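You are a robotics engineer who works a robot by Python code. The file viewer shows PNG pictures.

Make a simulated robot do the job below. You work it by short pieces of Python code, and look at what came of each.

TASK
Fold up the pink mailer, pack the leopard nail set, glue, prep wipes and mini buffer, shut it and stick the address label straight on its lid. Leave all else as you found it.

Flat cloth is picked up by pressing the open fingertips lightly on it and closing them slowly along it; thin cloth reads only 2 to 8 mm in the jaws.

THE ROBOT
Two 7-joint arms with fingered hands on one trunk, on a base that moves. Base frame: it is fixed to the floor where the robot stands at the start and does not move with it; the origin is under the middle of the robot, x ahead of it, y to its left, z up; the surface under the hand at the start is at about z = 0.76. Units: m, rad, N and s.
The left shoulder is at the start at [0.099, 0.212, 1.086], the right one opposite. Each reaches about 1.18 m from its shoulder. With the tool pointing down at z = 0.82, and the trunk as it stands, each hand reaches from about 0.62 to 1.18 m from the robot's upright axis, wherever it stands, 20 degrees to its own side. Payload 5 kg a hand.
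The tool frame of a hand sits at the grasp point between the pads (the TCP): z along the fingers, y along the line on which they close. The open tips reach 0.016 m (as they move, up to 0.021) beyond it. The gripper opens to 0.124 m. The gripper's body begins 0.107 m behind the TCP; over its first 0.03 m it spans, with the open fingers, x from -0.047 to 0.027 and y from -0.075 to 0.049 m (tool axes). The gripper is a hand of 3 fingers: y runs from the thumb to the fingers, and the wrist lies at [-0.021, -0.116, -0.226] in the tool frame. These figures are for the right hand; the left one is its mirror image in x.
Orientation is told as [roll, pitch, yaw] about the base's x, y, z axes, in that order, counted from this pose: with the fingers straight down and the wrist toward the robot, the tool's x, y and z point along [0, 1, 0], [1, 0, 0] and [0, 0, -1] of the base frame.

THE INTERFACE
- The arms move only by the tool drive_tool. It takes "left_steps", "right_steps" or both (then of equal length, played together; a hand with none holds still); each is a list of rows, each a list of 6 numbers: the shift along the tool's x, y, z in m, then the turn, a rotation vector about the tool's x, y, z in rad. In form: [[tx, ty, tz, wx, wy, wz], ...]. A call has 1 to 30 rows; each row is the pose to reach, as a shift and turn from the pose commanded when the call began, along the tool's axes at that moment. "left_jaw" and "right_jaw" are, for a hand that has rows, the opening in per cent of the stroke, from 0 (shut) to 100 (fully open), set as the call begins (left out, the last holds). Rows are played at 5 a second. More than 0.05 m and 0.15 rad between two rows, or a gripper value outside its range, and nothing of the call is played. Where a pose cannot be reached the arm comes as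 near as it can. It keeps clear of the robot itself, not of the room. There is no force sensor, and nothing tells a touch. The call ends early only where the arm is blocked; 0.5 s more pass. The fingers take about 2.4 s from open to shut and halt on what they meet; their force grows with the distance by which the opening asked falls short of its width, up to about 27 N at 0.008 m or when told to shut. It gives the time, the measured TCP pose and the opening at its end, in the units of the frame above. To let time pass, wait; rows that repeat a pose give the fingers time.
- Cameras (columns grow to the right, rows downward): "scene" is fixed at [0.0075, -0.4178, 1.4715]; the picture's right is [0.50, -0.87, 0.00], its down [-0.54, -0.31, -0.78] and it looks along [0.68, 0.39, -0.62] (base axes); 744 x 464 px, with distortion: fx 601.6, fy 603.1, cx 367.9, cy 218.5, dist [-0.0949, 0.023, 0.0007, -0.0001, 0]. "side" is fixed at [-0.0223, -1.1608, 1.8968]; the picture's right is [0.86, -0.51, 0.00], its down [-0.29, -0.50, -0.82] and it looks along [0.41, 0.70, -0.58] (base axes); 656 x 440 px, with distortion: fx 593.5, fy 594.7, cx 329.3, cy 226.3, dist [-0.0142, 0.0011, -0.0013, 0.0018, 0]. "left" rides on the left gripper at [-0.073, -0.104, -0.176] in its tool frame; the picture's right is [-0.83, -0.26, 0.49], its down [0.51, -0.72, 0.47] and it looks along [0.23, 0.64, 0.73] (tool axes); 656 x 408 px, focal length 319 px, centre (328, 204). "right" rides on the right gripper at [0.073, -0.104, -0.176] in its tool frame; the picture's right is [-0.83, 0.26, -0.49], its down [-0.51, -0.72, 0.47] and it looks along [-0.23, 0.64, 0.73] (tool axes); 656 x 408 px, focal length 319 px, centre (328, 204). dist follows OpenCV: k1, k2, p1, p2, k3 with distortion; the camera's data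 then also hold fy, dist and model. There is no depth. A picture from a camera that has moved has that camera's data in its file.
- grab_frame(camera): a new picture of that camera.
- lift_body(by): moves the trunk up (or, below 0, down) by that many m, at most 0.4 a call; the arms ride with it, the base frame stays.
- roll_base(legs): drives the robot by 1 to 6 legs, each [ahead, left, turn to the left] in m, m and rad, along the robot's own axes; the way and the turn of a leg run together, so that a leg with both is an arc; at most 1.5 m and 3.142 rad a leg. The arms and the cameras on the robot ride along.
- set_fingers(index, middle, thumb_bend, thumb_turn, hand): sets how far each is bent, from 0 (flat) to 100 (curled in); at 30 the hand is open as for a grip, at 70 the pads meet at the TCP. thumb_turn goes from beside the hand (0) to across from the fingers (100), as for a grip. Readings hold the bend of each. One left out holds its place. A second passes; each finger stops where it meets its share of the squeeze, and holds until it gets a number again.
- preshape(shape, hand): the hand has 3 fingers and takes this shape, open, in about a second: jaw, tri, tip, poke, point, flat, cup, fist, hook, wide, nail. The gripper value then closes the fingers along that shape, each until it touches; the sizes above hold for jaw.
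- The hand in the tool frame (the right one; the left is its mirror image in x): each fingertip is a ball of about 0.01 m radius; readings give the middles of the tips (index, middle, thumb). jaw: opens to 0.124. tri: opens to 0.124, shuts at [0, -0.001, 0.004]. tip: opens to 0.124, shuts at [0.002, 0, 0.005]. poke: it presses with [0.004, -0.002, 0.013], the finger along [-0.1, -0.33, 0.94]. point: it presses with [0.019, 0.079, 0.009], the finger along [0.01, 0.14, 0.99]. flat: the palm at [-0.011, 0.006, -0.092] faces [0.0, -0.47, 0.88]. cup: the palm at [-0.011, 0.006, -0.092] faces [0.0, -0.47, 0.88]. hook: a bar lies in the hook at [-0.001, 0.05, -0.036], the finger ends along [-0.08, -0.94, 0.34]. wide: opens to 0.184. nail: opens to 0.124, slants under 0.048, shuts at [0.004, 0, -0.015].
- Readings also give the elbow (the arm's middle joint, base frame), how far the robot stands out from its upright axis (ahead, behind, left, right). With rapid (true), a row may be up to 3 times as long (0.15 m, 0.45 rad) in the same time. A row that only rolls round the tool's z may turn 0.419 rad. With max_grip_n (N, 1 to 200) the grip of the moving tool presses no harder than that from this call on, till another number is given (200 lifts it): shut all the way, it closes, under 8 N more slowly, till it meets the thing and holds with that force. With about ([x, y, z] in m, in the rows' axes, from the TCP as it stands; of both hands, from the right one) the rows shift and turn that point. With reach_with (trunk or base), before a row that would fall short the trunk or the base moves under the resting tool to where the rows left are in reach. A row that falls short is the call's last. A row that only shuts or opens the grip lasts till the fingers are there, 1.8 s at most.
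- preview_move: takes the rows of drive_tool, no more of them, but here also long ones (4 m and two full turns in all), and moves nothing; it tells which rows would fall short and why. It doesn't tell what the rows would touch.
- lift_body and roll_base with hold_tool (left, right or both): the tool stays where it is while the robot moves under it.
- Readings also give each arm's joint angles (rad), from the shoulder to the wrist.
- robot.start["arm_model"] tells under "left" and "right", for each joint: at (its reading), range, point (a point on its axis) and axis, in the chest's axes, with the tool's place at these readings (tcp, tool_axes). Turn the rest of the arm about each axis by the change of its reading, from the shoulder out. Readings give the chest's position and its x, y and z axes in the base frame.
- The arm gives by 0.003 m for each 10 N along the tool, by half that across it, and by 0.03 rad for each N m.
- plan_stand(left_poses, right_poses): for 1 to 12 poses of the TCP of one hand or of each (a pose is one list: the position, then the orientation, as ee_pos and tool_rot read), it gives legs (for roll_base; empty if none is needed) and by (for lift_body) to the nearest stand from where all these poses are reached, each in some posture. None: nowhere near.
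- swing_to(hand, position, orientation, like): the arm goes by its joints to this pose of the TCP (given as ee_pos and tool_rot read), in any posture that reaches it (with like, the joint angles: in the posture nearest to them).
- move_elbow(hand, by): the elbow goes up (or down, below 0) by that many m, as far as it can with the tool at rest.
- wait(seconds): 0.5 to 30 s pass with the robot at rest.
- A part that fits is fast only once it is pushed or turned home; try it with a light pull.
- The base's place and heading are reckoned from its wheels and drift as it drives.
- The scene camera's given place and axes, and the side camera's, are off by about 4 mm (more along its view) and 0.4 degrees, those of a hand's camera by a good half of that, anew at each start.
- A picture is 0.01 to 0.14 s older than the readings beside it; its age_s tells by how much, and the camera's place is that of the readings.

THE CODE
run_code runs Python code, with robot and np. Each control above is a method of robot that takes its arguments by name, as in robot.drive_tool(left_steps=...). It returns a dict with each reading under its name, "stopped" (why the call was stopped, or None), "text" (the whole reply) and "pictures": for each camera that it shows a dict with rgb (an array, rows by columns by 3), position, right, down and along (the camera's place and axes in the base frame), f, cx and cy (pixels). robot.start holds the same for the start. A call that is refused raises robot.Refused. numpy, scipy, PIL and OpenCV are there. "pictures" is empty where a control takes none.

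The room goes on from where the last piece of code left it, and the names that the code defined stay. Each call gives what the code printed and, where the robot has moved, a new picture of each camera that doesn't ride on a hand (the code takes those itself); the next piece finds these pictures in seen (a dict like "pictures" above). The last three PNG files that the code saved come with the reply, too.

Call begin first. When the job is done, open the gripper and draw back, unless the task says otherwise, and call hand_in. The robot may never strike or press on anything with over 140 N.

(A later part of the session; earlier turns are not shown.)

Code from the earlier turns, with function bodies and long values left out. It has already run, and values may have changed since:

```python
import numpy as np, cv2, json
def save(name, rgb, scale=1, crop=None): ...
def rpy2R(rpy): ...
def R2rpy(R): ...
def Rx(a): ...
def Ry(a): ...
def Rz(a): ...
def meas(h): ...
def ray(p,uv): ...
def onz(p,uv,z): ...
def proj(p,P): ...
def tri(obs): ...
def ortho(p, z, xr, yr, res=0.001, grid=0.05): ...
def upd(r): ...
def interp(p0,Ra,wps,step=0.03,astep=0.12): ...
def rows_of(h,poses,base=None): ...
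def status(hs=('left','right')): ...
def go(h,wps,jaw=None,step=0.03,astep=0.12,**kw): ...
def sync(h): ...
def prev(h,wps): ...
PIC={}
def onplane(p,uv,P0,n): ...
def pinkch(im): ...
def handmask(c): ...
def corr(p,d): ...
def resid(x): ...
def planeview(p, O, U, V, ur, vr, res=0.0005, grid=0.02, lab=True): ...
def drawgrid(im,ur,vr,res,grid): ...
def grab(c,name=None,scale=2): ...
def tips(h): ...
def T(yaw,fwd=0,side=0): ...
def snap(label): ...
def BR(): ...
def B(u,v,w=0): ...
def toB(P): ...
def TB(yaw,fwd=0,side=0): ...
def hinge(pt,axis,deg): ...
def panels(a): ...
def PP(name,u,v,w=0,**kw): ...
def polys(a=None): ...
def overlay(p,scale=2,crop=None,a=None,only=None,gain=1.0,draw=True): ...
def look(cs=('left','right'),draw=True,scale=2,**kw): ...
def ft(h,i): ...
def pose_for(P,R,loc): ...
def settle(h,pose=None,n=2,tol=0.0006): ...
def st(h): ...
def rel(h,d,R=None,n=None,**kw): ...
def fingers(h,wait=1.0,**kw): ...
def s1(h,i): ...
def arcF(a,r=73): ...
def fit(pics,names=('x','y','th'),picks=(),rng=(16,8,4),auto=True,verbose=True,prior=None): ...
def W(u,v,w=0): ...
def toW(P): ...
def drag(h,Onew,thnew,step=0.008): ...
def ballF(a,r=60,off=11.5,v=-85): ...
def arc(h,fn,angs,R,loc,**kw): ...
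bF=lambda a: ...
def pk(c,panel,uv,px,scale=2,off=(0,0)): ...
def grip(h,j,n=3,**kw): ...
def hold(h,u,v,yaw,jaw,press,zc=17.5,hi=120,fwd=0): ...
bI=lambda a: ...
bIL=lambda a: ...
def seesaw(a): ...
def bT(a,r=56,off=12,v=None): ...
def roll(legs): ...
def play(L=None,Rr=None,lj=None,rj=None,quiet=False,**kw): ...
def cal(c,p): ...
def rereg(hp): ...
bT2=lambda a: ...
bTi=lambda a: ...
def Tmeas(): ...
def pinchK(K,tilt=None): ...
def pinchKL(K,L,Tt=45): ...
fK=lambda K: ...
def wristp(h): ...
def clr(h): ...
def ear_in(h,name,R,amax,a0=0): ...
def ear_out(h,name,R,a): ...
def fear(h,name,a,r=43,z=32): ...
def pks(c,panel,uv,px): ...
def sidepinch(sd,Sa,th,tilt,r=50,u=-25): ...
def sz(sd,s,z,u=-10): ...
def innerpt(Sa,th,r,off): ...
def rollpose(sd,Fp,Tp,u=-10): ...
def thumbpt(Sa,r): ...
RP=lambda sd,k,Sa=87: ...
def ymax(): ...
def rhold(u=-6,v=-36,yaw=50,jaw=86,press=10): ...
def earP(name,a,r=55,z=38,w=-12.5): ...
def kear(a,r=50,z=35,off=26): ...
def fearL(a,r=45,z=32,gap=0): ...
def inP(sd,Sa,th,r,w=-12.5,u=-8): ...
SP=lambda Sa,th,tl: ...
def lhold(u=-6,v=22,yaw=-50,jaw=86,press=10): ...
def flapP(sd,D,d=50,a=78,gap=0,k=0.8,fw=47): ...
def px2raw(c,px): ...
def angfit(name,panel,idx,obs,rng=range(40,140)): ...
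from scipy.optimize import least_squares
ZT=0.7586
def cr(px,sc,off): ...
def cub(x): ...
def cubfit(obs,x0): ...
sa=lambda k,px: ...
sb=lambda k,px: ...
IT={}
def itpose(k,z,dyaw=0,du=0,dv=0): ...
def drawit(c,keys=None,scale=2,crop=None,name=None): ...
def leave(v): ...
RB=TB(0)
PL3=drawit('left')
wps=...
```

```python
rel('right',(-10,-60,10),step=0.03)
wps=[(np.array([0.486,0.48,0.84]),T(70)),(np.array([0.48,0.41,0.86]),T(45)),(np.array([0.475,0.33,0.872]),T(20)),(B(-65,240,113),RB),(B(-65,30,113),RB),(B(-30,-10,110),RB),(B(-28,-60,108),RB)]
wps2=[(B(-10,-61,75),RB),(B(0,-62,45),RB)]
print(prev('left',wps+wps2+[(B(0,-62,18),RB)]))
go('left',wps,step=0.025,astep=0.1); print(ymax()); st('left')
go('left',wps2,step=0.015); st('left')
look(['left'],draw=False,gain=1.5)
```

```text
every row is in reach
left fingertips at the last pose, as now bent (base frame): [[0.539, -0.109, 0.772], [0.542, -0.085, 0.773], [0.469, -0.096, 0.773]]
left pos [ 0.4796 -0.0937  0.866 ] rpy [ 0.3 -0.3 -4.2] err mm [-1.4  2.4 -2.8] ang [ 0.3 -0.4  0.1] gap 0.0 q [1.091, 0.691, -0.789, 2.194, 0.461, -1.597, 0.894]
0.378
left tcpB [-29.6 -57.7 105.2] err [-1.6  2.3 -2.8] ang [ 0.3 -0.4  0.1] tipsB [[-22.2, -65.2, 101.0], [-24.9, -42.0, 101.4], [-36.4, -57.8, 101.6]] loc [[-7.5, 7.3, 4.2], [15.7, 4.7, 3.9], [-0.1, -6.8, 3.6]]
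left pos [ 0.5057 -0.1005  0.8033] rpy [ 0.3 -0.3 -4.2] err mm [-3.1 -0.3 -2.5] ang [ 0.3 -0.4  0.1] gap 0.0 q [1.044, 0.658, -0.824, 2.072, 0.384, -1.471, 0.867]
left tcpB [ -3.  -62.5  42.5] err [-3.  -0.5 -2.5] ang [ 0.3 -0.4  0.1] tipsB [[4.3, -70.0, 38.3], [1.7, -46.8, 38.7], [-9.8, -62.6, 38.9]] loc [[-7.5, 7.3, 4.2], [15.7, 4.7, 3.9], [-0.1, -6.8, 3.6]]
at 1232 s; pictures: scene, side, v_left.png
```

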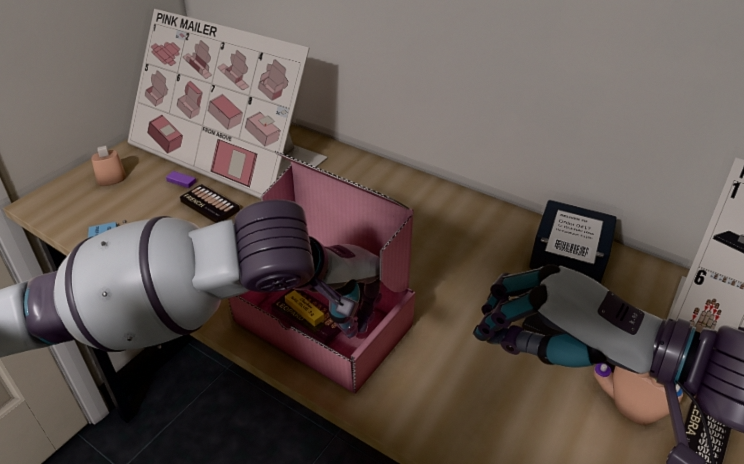

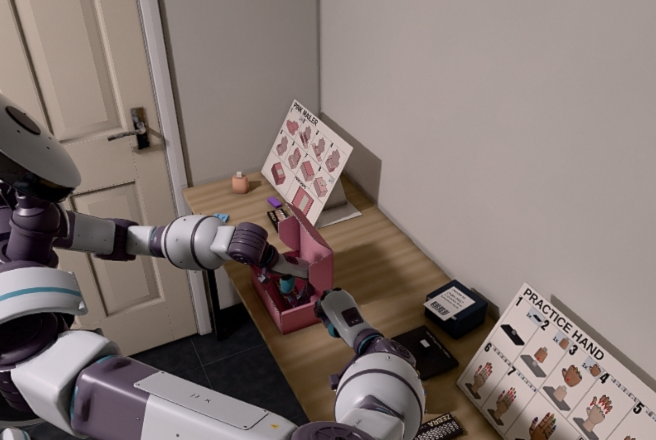

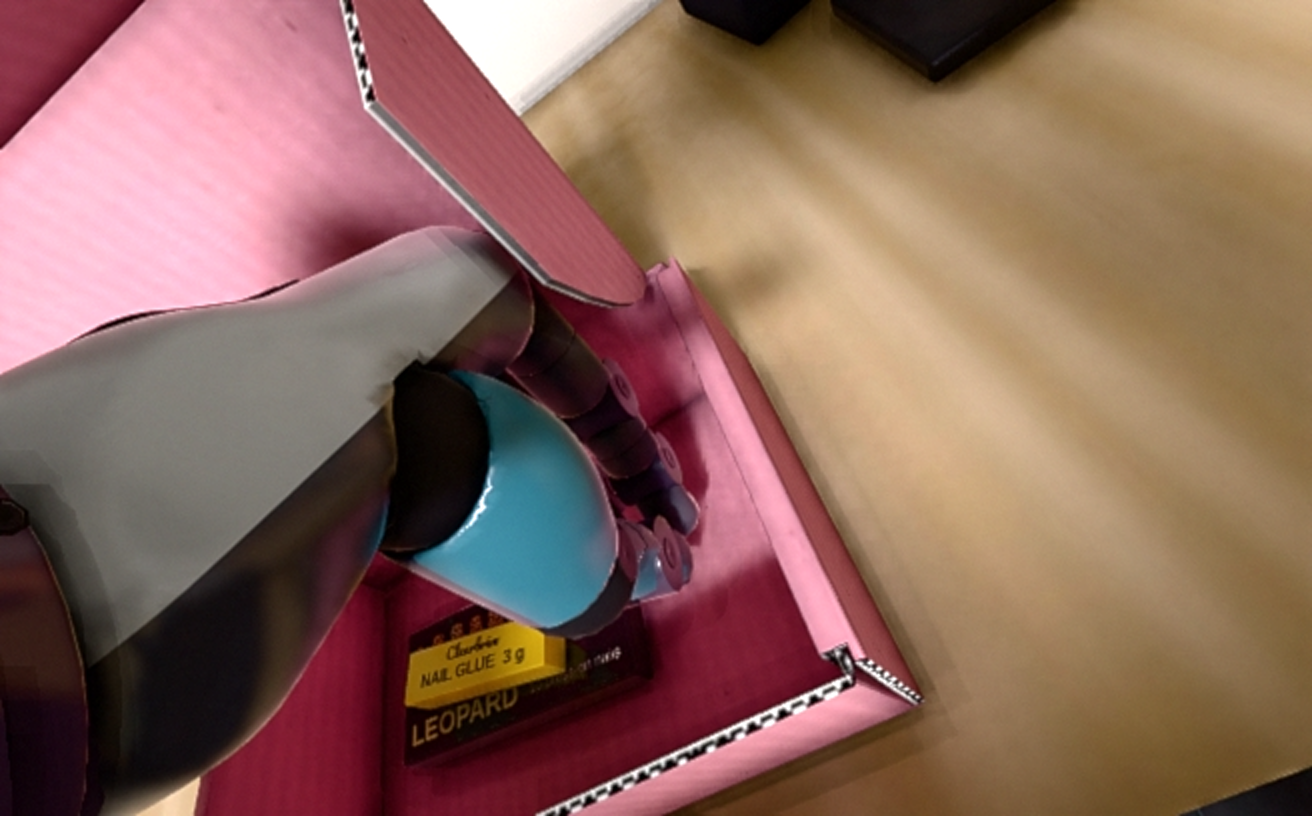

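```python
go('left',[(B(-10,-58,75),RB),(B(-30,-50,112),RB),(B(-65,30,120),RB),(B(-75,260,130),RB),(np.array([0.45,0.40,0.89]),T(10))],step=0.03,jaw=62); print(ymax())
settle('left')
PL5=drawit('left',keys=['buf','french'])
grab('scene'); PS2=PIC['scene']
save('b.png',PS2['rgb'],7,(30,150,250,280))
```

```text
left pos [0.4484 0.4011 0.8877] rpy [ 0.3 -0.2  9.7] err mm [-1.6  1.1 -2.3] ang [ 0.3 -0.2 -0.3] gap 0.0769 q [0.656, 1.703, -0.545, 1.899, 1.117, -0.627, 0.742]
0.563
at 1238 s; pictures: scene, side, it_left.png, scene.png, b.png
```

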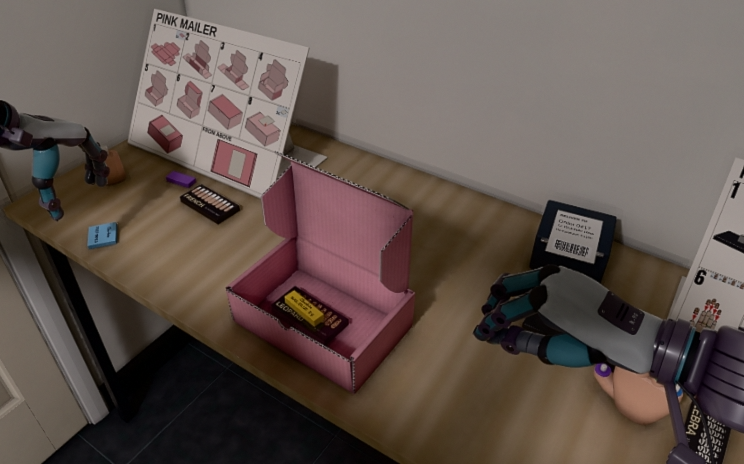

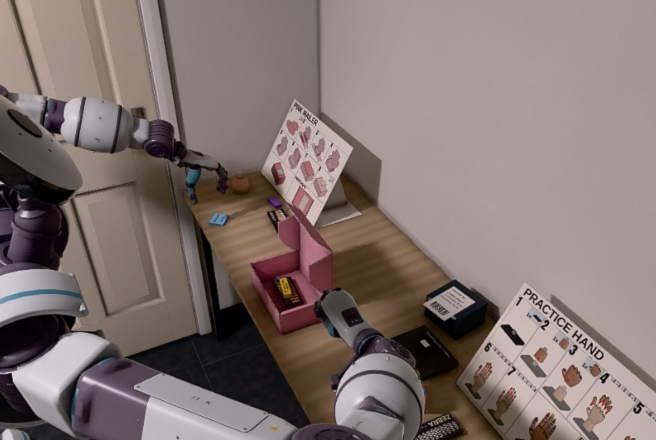

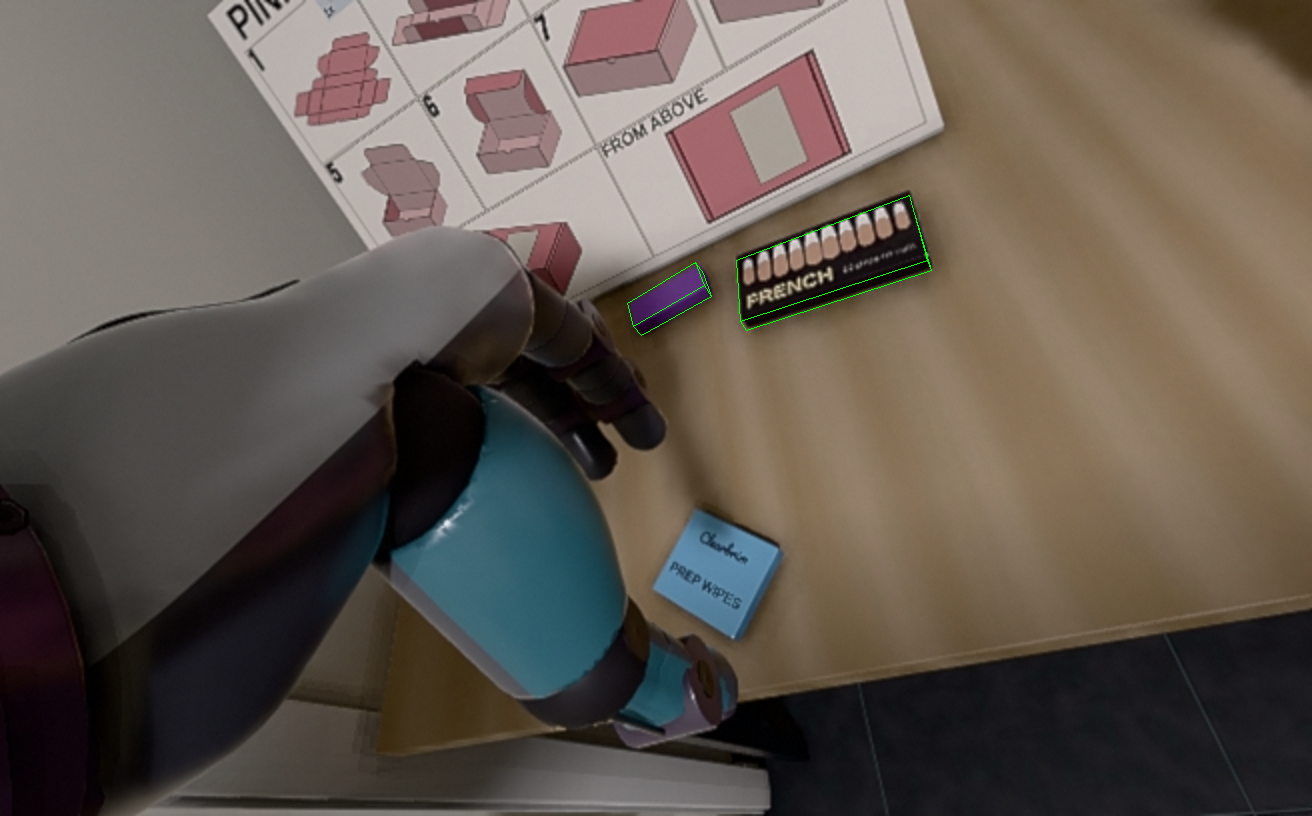

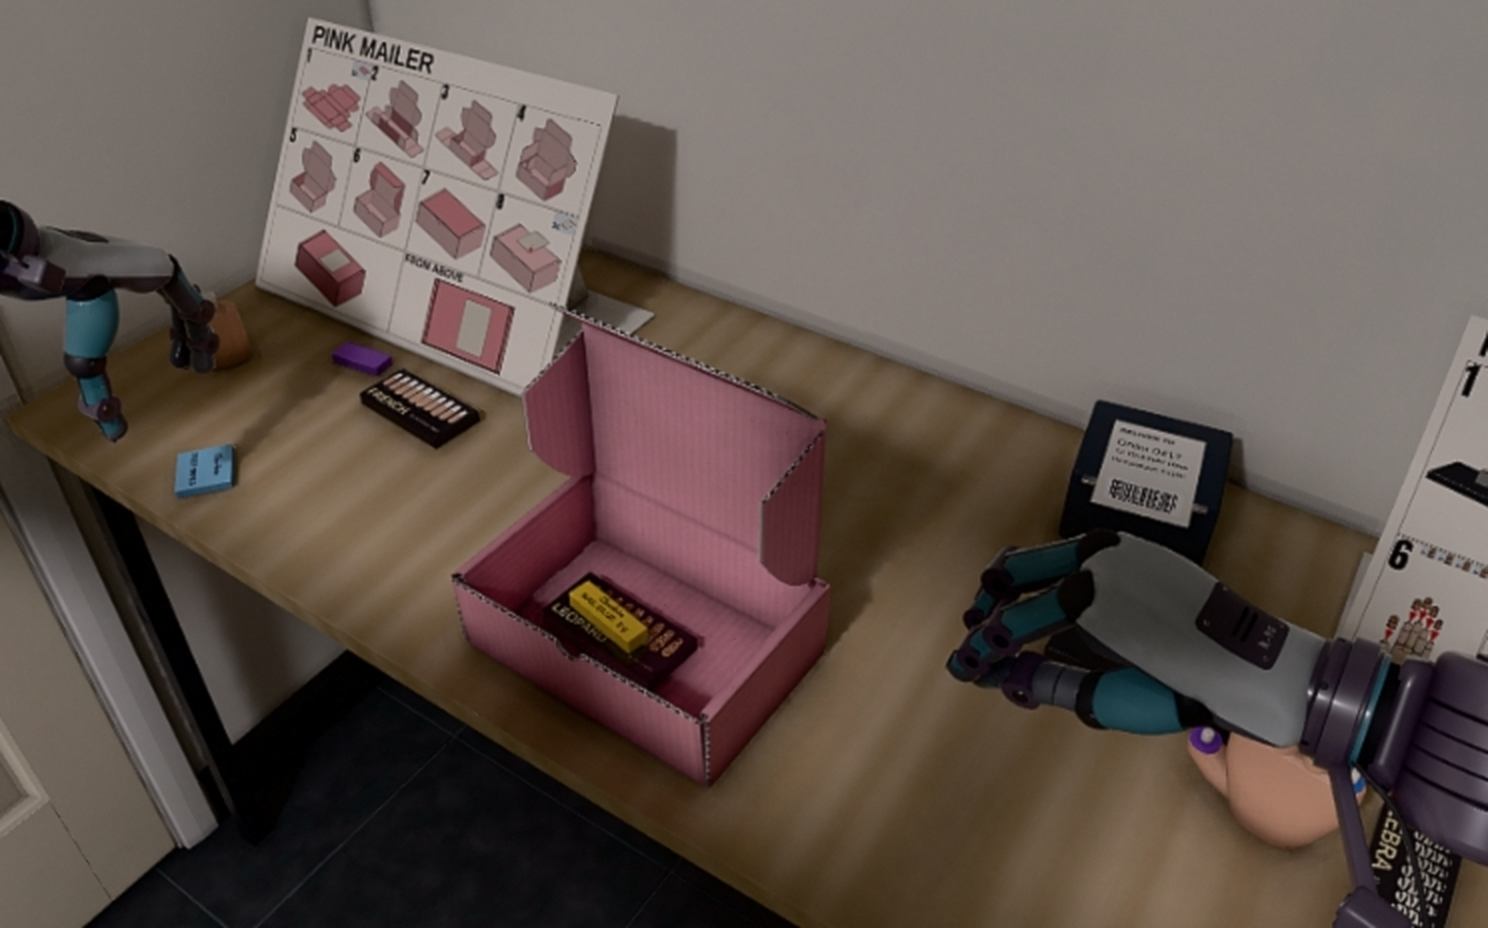

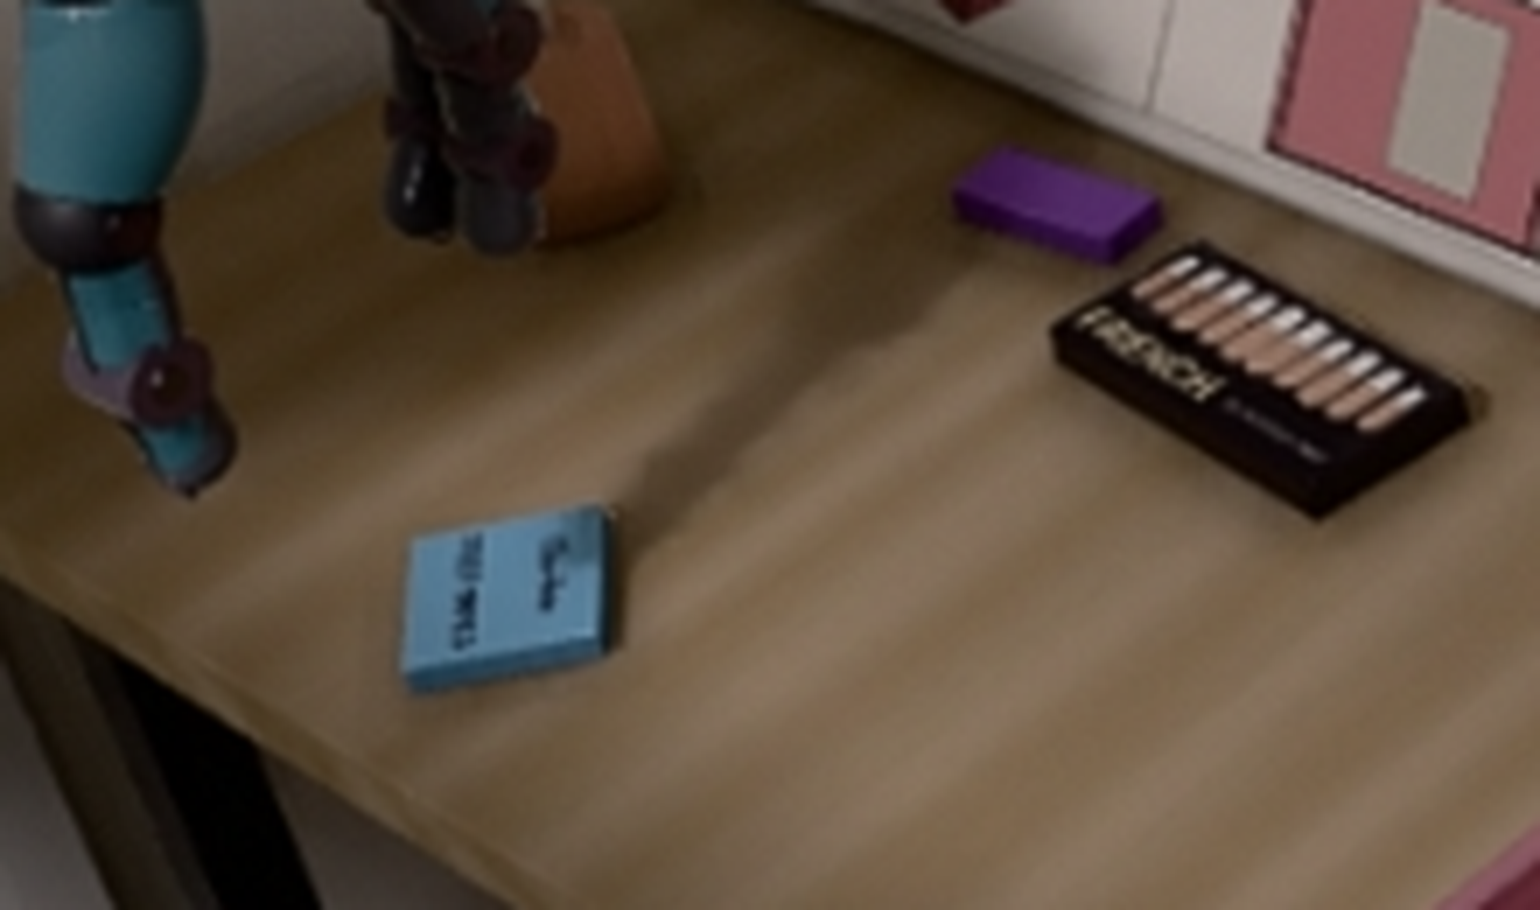

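```python
s5=lambda k,px:(PL5,k,cr(px,2,(0,0)))
s6=lambda k,px:(PS2,k,cr(px,7,(30,150)))
IT['wipes']=cubfit([s5('bl1',(697,508)),s5('br1',(781,549)),s5('fr1',(733,637)),s5('fl1',(653,588))],[478,425,-45,50,56,8]) if False else IT['wipes']
def f(x):
    C=cub(list(x)+[8]); return np.concatenate([np.ravel(proj(p,C[k]))[:2]-uv for p,k,uv in [s5('bl1',(697,508)),s5('br1',(781,549)),s5('fr1',(733,637)),s5('fl1',(653,588))]])
r=least_squares(f,[478,425,-45,50,56]); print(r.x.round(1),r.fun.round(1))
IT['wipes']=np.array(list(r.x)+[8])
cubfit([s6('bl1',(603,504)),s6('br1',(605,640)),s6('fr1',(402,672)),s6('fl1',(412,538)),s6('fr0',(407,694)),s6('br0',(609,660))],[478,425,-45,50,56,8])
r=robot.preshape(shape='nail',hand='left'); upd(r)
for j in (60,52,46,42,38,30,20):
    grip('left',j,n=2)
look(['left'],draw=False,gain=1.5)
```

```text
[486.4 426.2 -42.4  49.9  56. ] [ 0.1  0.  -0.5 -0.2  0.3  0.5  0.1 -0.4]
[484.2 426.6 -42.4  50.7  57.5   7. ] res [ 0.4 -0.1 -0.5 -0.4 -0.2  0.5  0.1  0.1  0.2  0.3 -0.1 -0.3]
left gap 0.075 loc [[-0.7, 47.5, 5.2], [13.1, -4.1, -56.2], [-0.5, -47.9, 3.8]]
left gap 0.0645 loc [[0.2, 42.0, -1.6], [14.1, -4.1, -56.0], [0.7, -43.5, -1.9]]
left gap 0.0582 loc [[-3.0, 36.3, -6.3], [12.0, -4.3, -57.1], [-1.1, -37.8, -7.2]]
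left gap 0.052 loc [[-2.9, 36.2, -11.3], [13.2, -4.4, -57.4], [-2.0, -37.1, -12.8]]
left gap 0.0463 loc [[-3.1, 32.5, -14.8], [13.2, -4.4, -57.4], [-1.7, -33.6, -15.9]]
left gap 0.0362 loc [[-4.1, 28.2, -14.2], [13.2, -4.4, -57.4], [-3.4, -29.0, -15.9]]
left gap 0.0255 loc [[-5.1, 22.0, -15.0], [13.2, -4.4, -57.4], [-3.1, -23.9, -15.9]]
at 1249 s; pictures: scene, side, v_left.png
```

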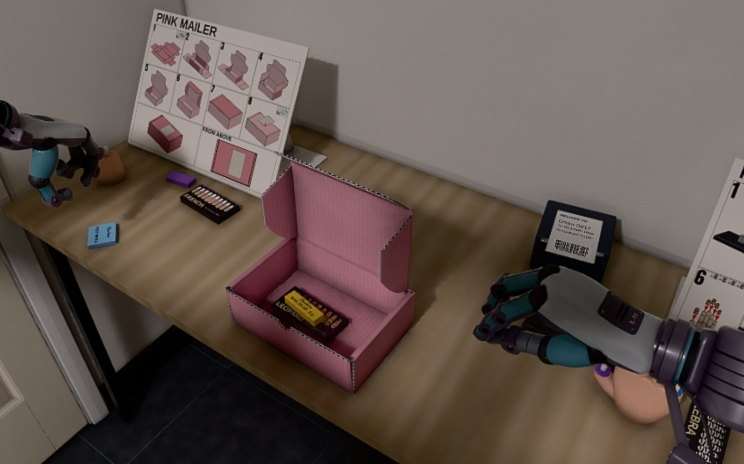

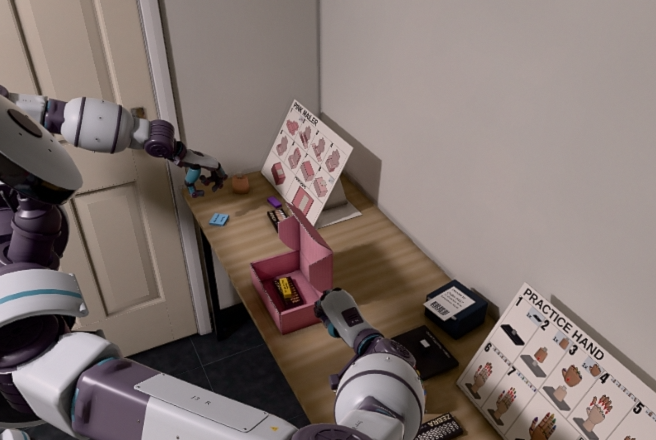

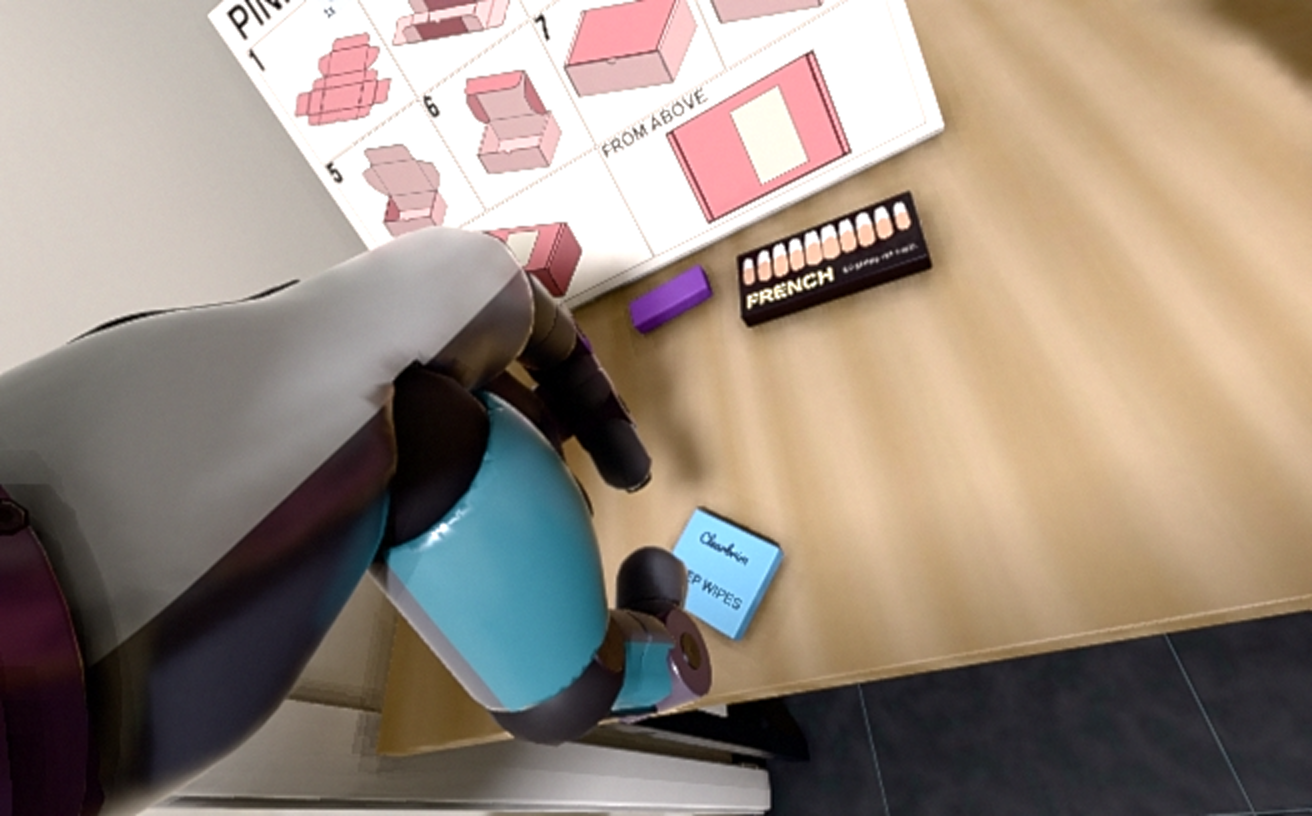

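```python
r=robot.preshape(shape='jaw',hand='left'); upd(r)
grip('left',56,n=2)
def wp(z,fwd=1.0):
    p,R=itpose('wipes',z,dyaw=90,du=2)
    return (p,T(IT['wipes'][2]+90,fwd))
go('left',[wp(70),wp(30)],step=0.025); settle('left'); print(ymax())
for z in (20,18,17,16,15,14):
    go('left',wp(z),step=0.006,quiet=True); p,R=meas('left'); 
    print(z, round((p[2]-ZT)*1000,1), [round((ft('left',i)[2]-ZT)*1000,1) for i in range(3)])
look(['left'],draw=False,gain=1.5)
```

```text
left gap 0.0696 loc [[-8.1, 44.2, 4.4], [16.3, 44.4, 5.7], [-0.5, -46.7, 4.4]]
left pos [0.4889 0.4257 0.7889] rpy [ 0.1 -1.  47.3] err mm [1.1 0.8 0.3] ang [ 0.   0.1 -0.3] gap 0.0692 q [0.731, 1.297, -0.489, 1.775, 0.609, -1.183, 1.333]
0.539
20 20.7 [np.float64(-754.2), np.float64(-753.4), np.float64(-754.2)]
18 17.6 [np.float64(-754.2), np.float64(-753.4), np.float64(-754.2)]
17 17.5 [np.float64(-754.2), np.float64(-753.4), np.float64(-754.2)]
16 17.4 [np.float64(-754.2), np.float64(-753.4), np.float64(-756.2)]
15 17.4 [np.float64(-754.2), np.float64(-753.4), np.float64(-756.2)]
14 17.4 [np.float64(-754.2), np.float64(-753.4), np.float64(-756.2)]
at 1258 s; pictures: scene, side, v_left.png
```

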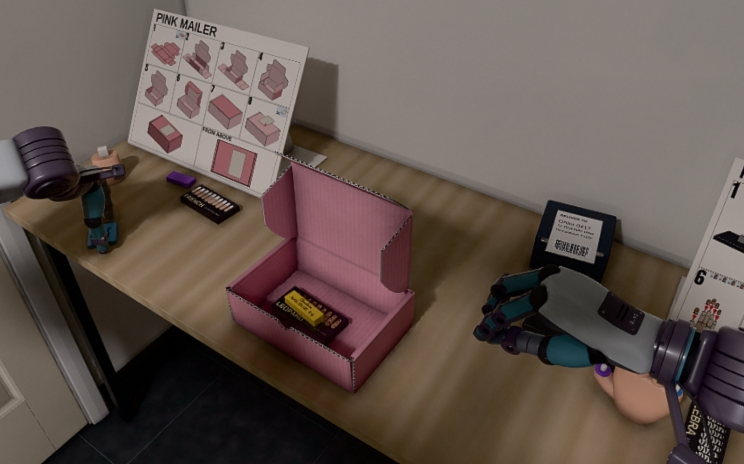

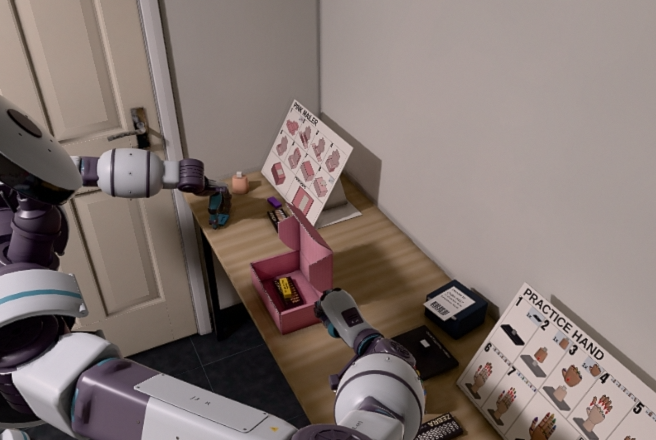

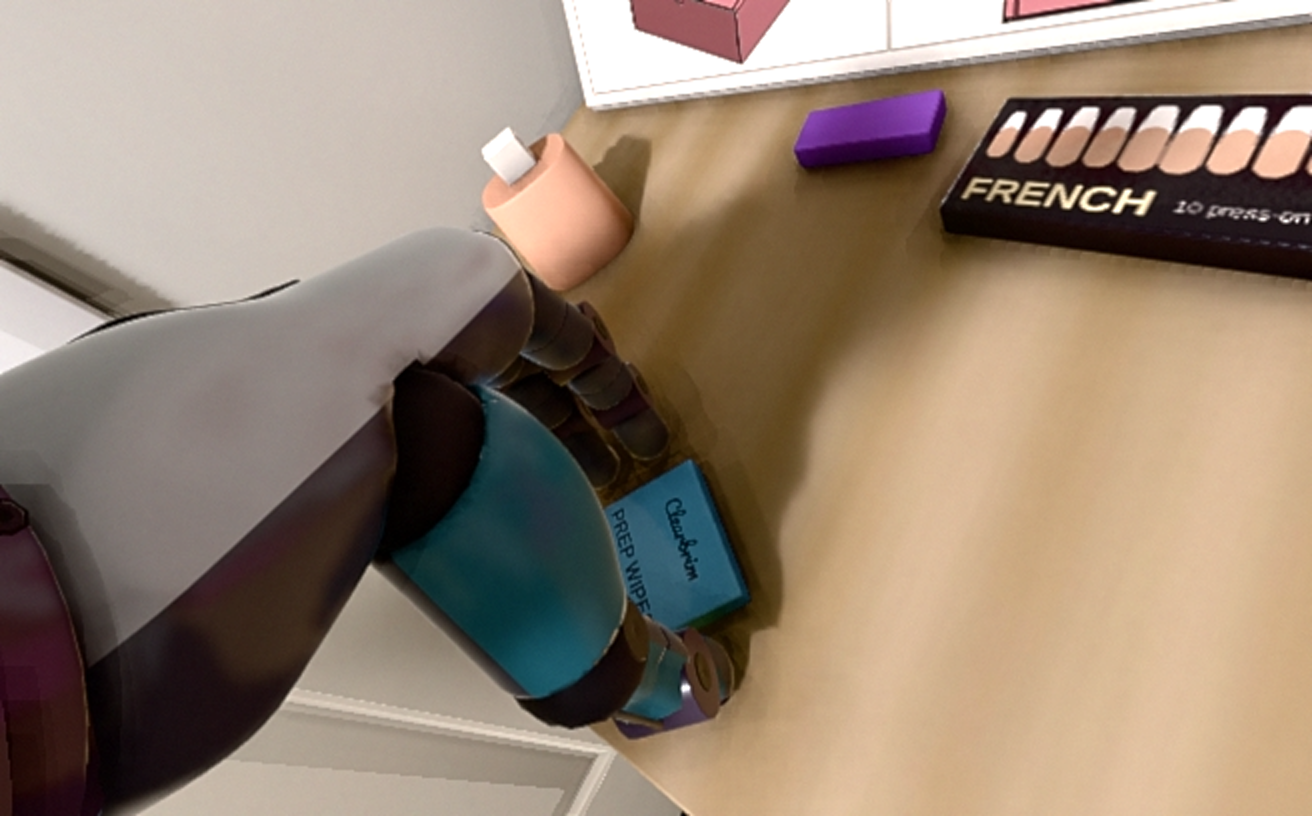

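```python
go('left',wp(16.8),step=0.006,quiet=True)
grip('left',0,n=5,max_grip_n=3)
st('left')
go('left',wp(26),step=0.004,quiet=True)
for k in range(5):
    r=robot.wait(seconds=2); upd(r); st('left')
    p=grab('left')
    if k in (0,4): save('w%d.png'%k,PIC['left']['rgb'],6,(280,200,400,360))
```

```text
left gap 0.0492 loc [[-8.1, 32.4, 5.5], [16.2, 33.1, 5.4], [-0.1, -39.2, 3.7]]
left tcpB [-60.1 461.4  16.3] err [0.5 1.4 1.7] ang [ 0.1 -0.2  0.3] tipsB [[-33.7, 482.1, 11.5], [-52.5, 497.5, 11.6], [-84.0, 430.4, 11.8]] loc [[-8.1, 32.4, 5.5], [16.2, 33.1, 5.4], [-0.1, -39.2, 3.7]]
left tcpB [-59.6 464.1  24.1] err [0.9 4.1 0.3] ang [ 0.2 -0.3  0.2] tipsB [[-50.7, 462.5, 18.7], [-68.5, 478.2, 19.0], [-66.2, 455.7, 20.3]] loc [[-8.0, 4.0, 5.5], [15.7, 5.5, 5.2], [0.1, -10.8, 3.5]]
left tcpB [-59.5 464.1  24.1] err [1.  4.1 0.3] ang [ 0.2 -0.3  0.2] tipsB [[-48.8, 463.2, 19.7], [-68.4, 478.2, 19.0], [-66.1, 455.7, 20.3]] loc [[-9.0, 5.7, 4.5], [15.7, 5.5, 5.2], [0.1, -10.8, 3.5]]
left tcpB [-59.5 464.1  24.1] err [1.  4.1 0.3] ang [ 0.2 -0.3  0.2] tipsB [[-48.8, 463.2, 19.7], [-68.4, 478.2, 19.0], [-66.1, 455.7, 20.3]] loc [[-9.0, 5.7, 4.5], [15.7, 5.5, 5.2], [0.1, -10.8, 3.5]]
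left tcpB [-59.5 464.1  24.1] err [1.  4.1 0.3] ang [ 0.2 -0.3  0.2] tipsB [[-48.8, 463.2, 19.7], [-68.4, 478.2, 19.0], [-66.1, 455.7, 20.3]] loc [[-9.0, 5.7, 4.5], [15.7, 5.5, 5.2], [0.1, -10.8, 3.5]]
left tcpB [-59.5 464.1  24.1] err [1.  4.1 0.3] ang [ 0.2 -0.3  0.2] tipsB [[-48.8, 463.2, 19.7], [-68.4, 478.2, 19.0], [-66.1, 455.7, 20.3]] loc [[-9.0, 5.7, 4.5], [15.7, 5.5, 5.2], [0.1, -10.8, 3.5]]
at 1272 s; pictures: scene, side, w0.png, left.png, w4.png
```

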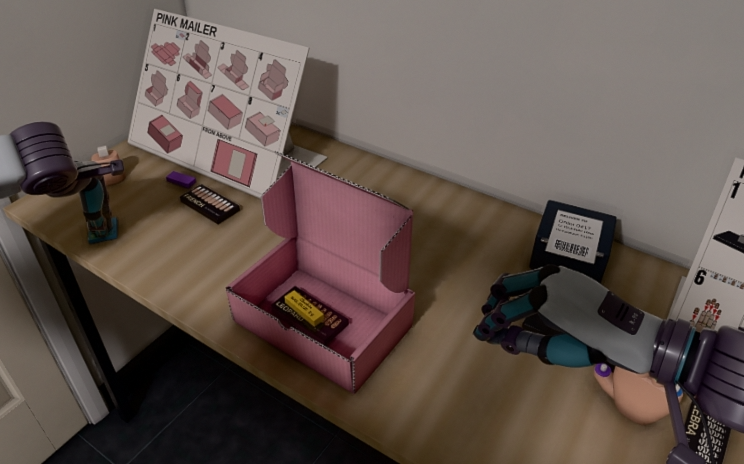

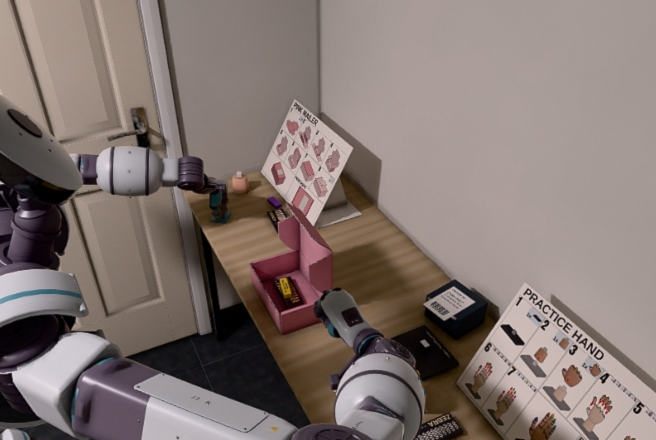

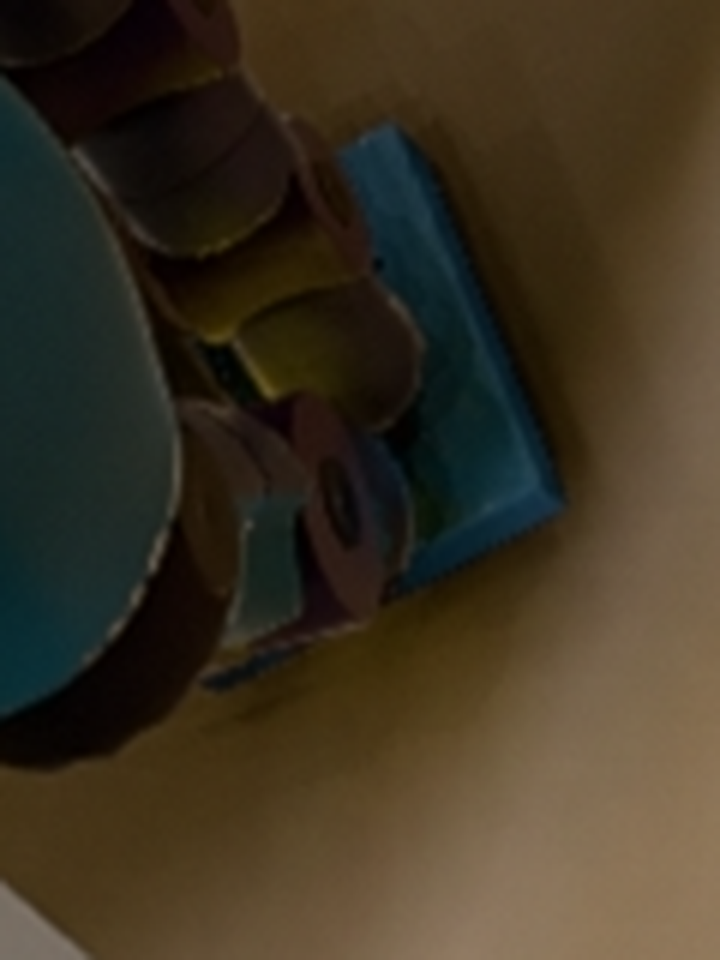

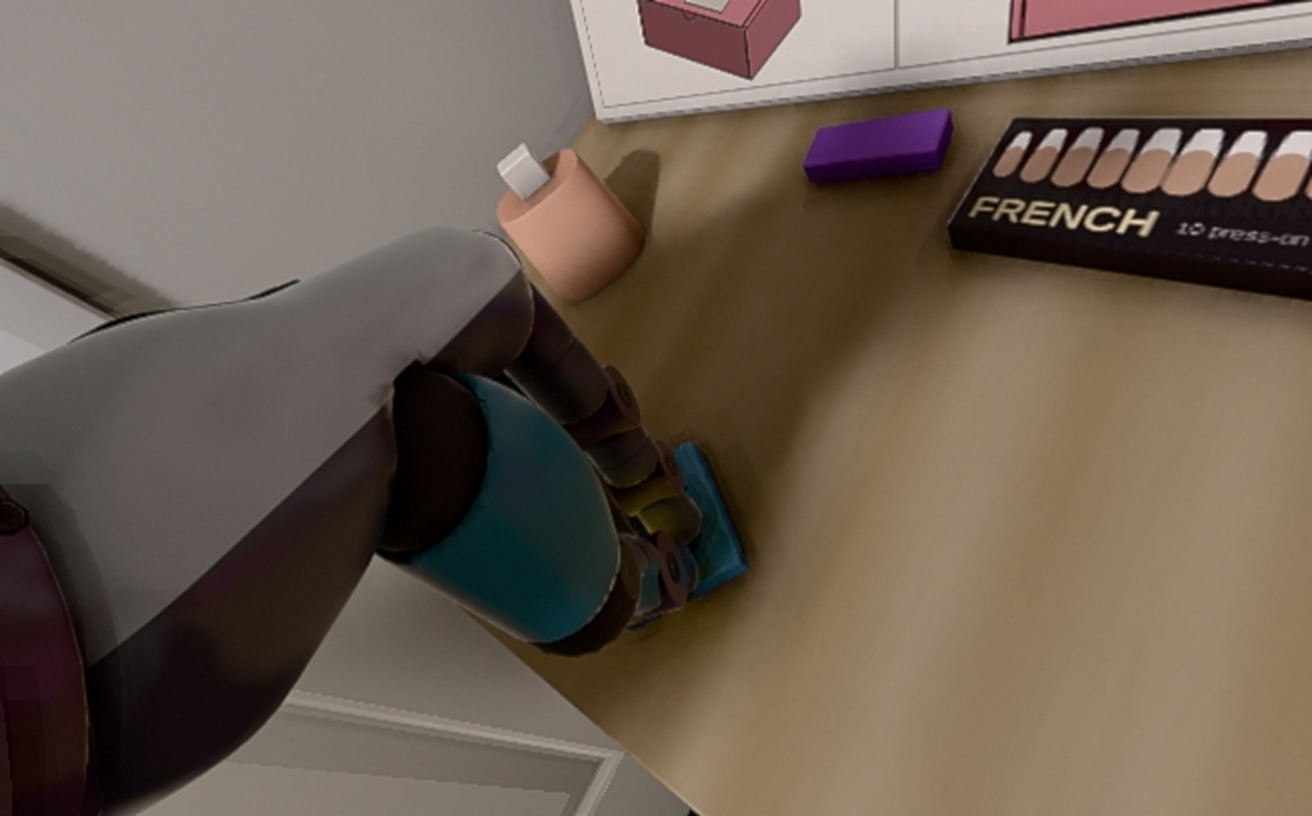

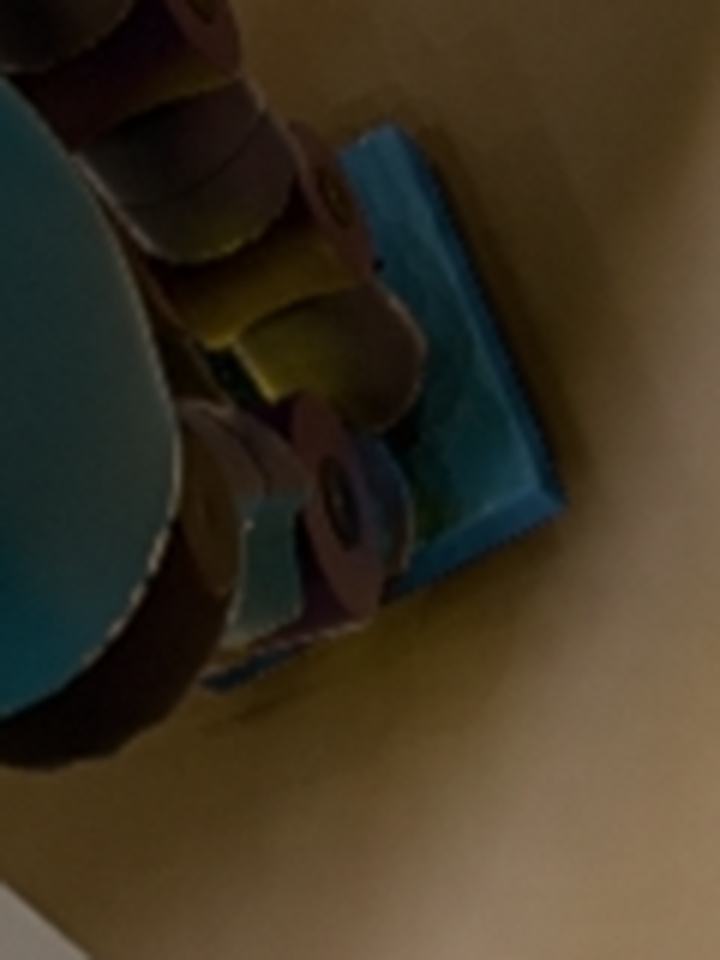

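```python
go('left',wp(45),step=0.01,quiet=True); grip('left',58,n=2)
p,R=wp(60); go('left',(p+np.array([-0.03,0.03,0]),T(40)),quiet=True); settle('left')
PL6=drawit('left',keys=['wipes'])
print(ymax())
```

```text
left gap 0.0709 loc [[-7.4, 44.6, 5.6], [15.8, 45.7, 5.2], [0.5, -46.4, 4.0]]
0.563
at 1277 s; pictures: scene, side, left.png, it_left.png
```

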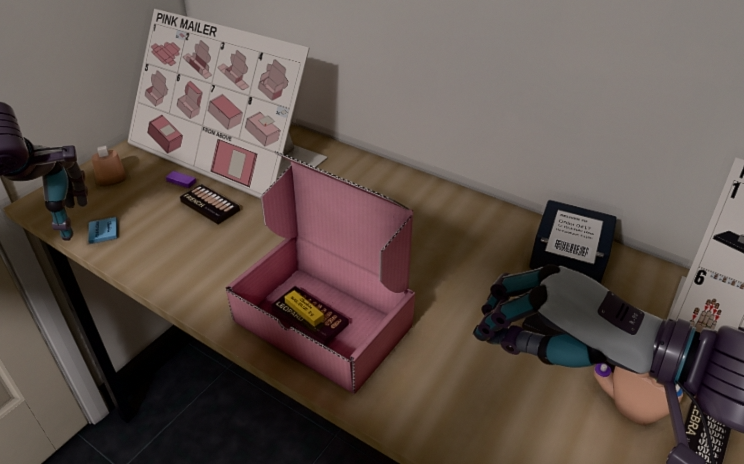

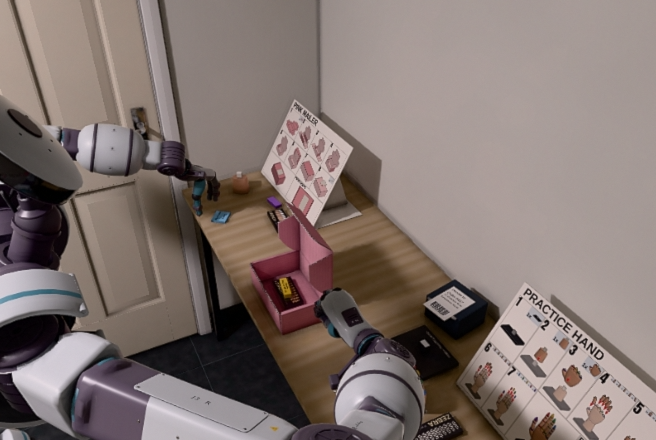

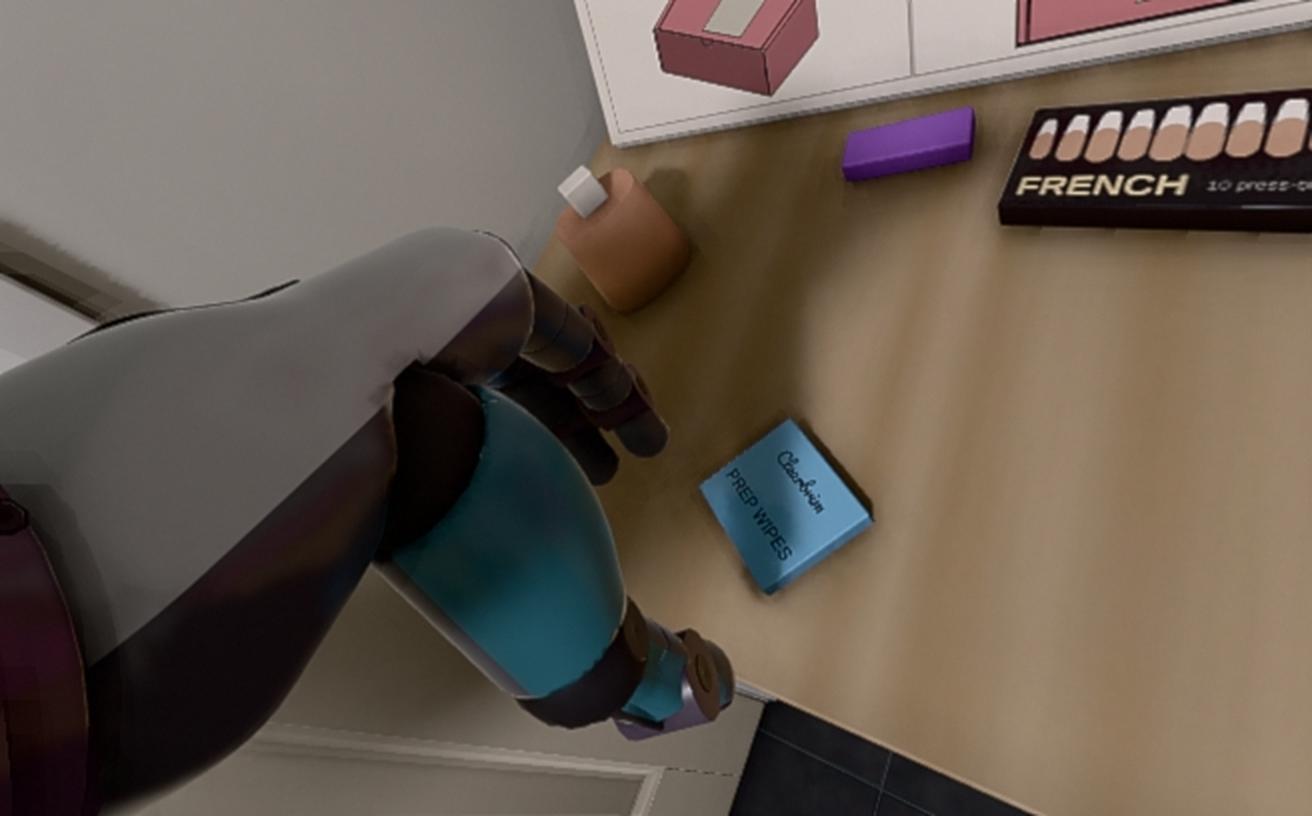

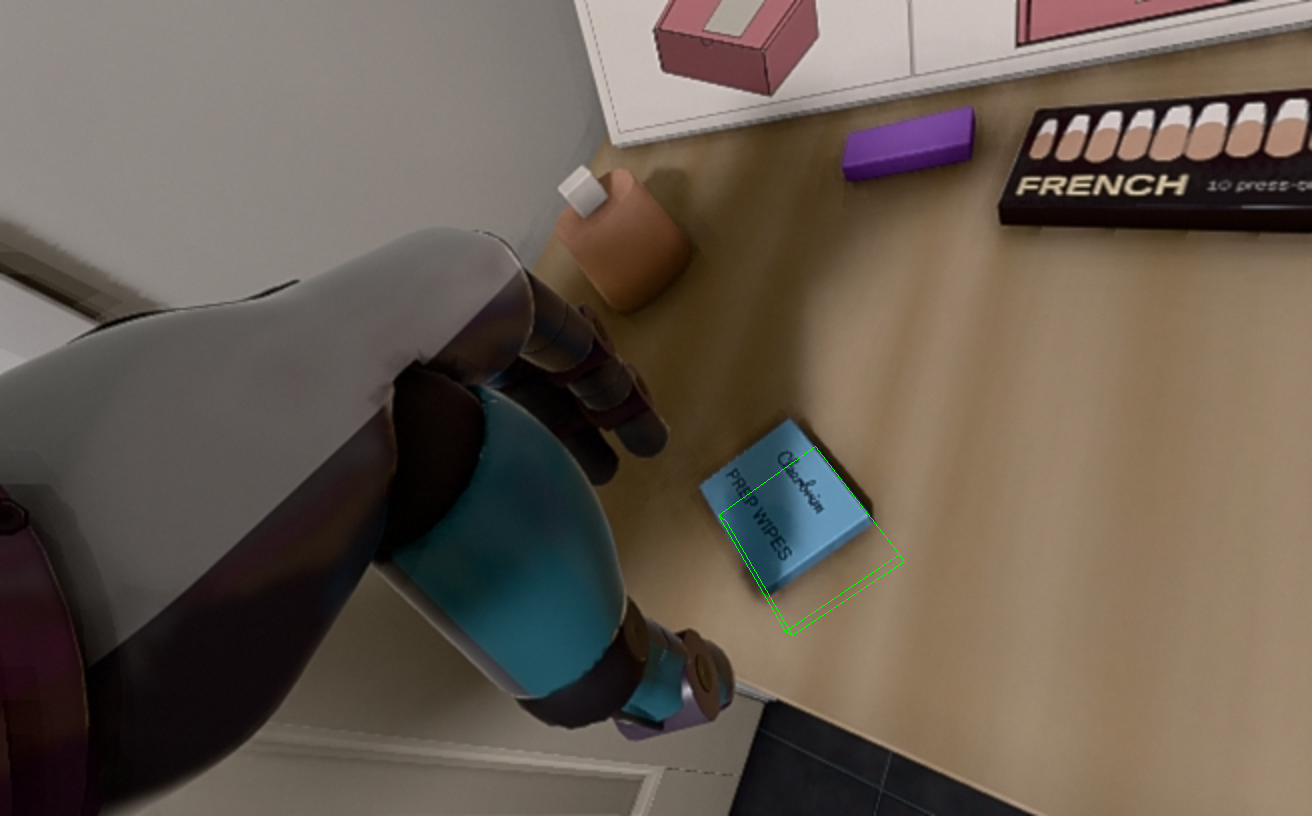

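```python
def wfit(p,pts,x0,h=8):
    def f(x):
        C=cub(list(x)+[h]); return np.concatenate([np.ravel(proj(p,C[k]))[:2]-cr(px,2,(0,0)) for k,px in pts])
    r=least_squares(f,x0); print(r.x.round(1),r.fun.round(1)); return np.array(list(r.x)+[h])
IT['wipes']=wfit(PL6,[('bl1',(789,419)),('br1',(872,518)),('fr1',(768,588)),('fl1',(699,485))],IT['wipes'][:5])
for p,pxs in ((PL6,[(778,700),(1035,815)]),(PL5,[(745,690),(1312,596),(745,699),(1312,611)]),(PL3,[(560,810),(1312,455),(1312,478)])):
    print([toW(onz(p,cr(px,2,(0,0)),ZT+0.0005)).round(1) for px in pxs])
print(toW(np.array([IT['wipes'][0]/1000,IT['wipes'][1]/1000,ZT])))
save('a.png',PL3['rgb'],6,(400,260,560,380)); save('b.png',PL6['rgb'],6,(360,320,500,408))
```

```text
[498.5 439.3 -40.8  48.3  57.5] [-0.1 -0.6 -0.9 -0.8 -0.2  1.5  1.3 -0.2]
[array([[-186.8,  436.7,   -1.7]]), array([[-186.1,  354.8,   -1.7]])]
[array([[-186.5,  439.5,   -1.7]]), array([[-186. ,  221.6,   -1.7]]), array([[-190.5,  440.1,   -1.7]]), array([[-190.8,  224. ,   -1.7]])]
[array([[-189.4,  525. ,   -1.7]]), array([[-188.1,  248.5,   -1.7]]), array([[-193.6,  253.3,   -1.7]])]
[-115.4048  459.2605   -2.2   ]
at 1277 s; pictures: a.png, b.png
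```

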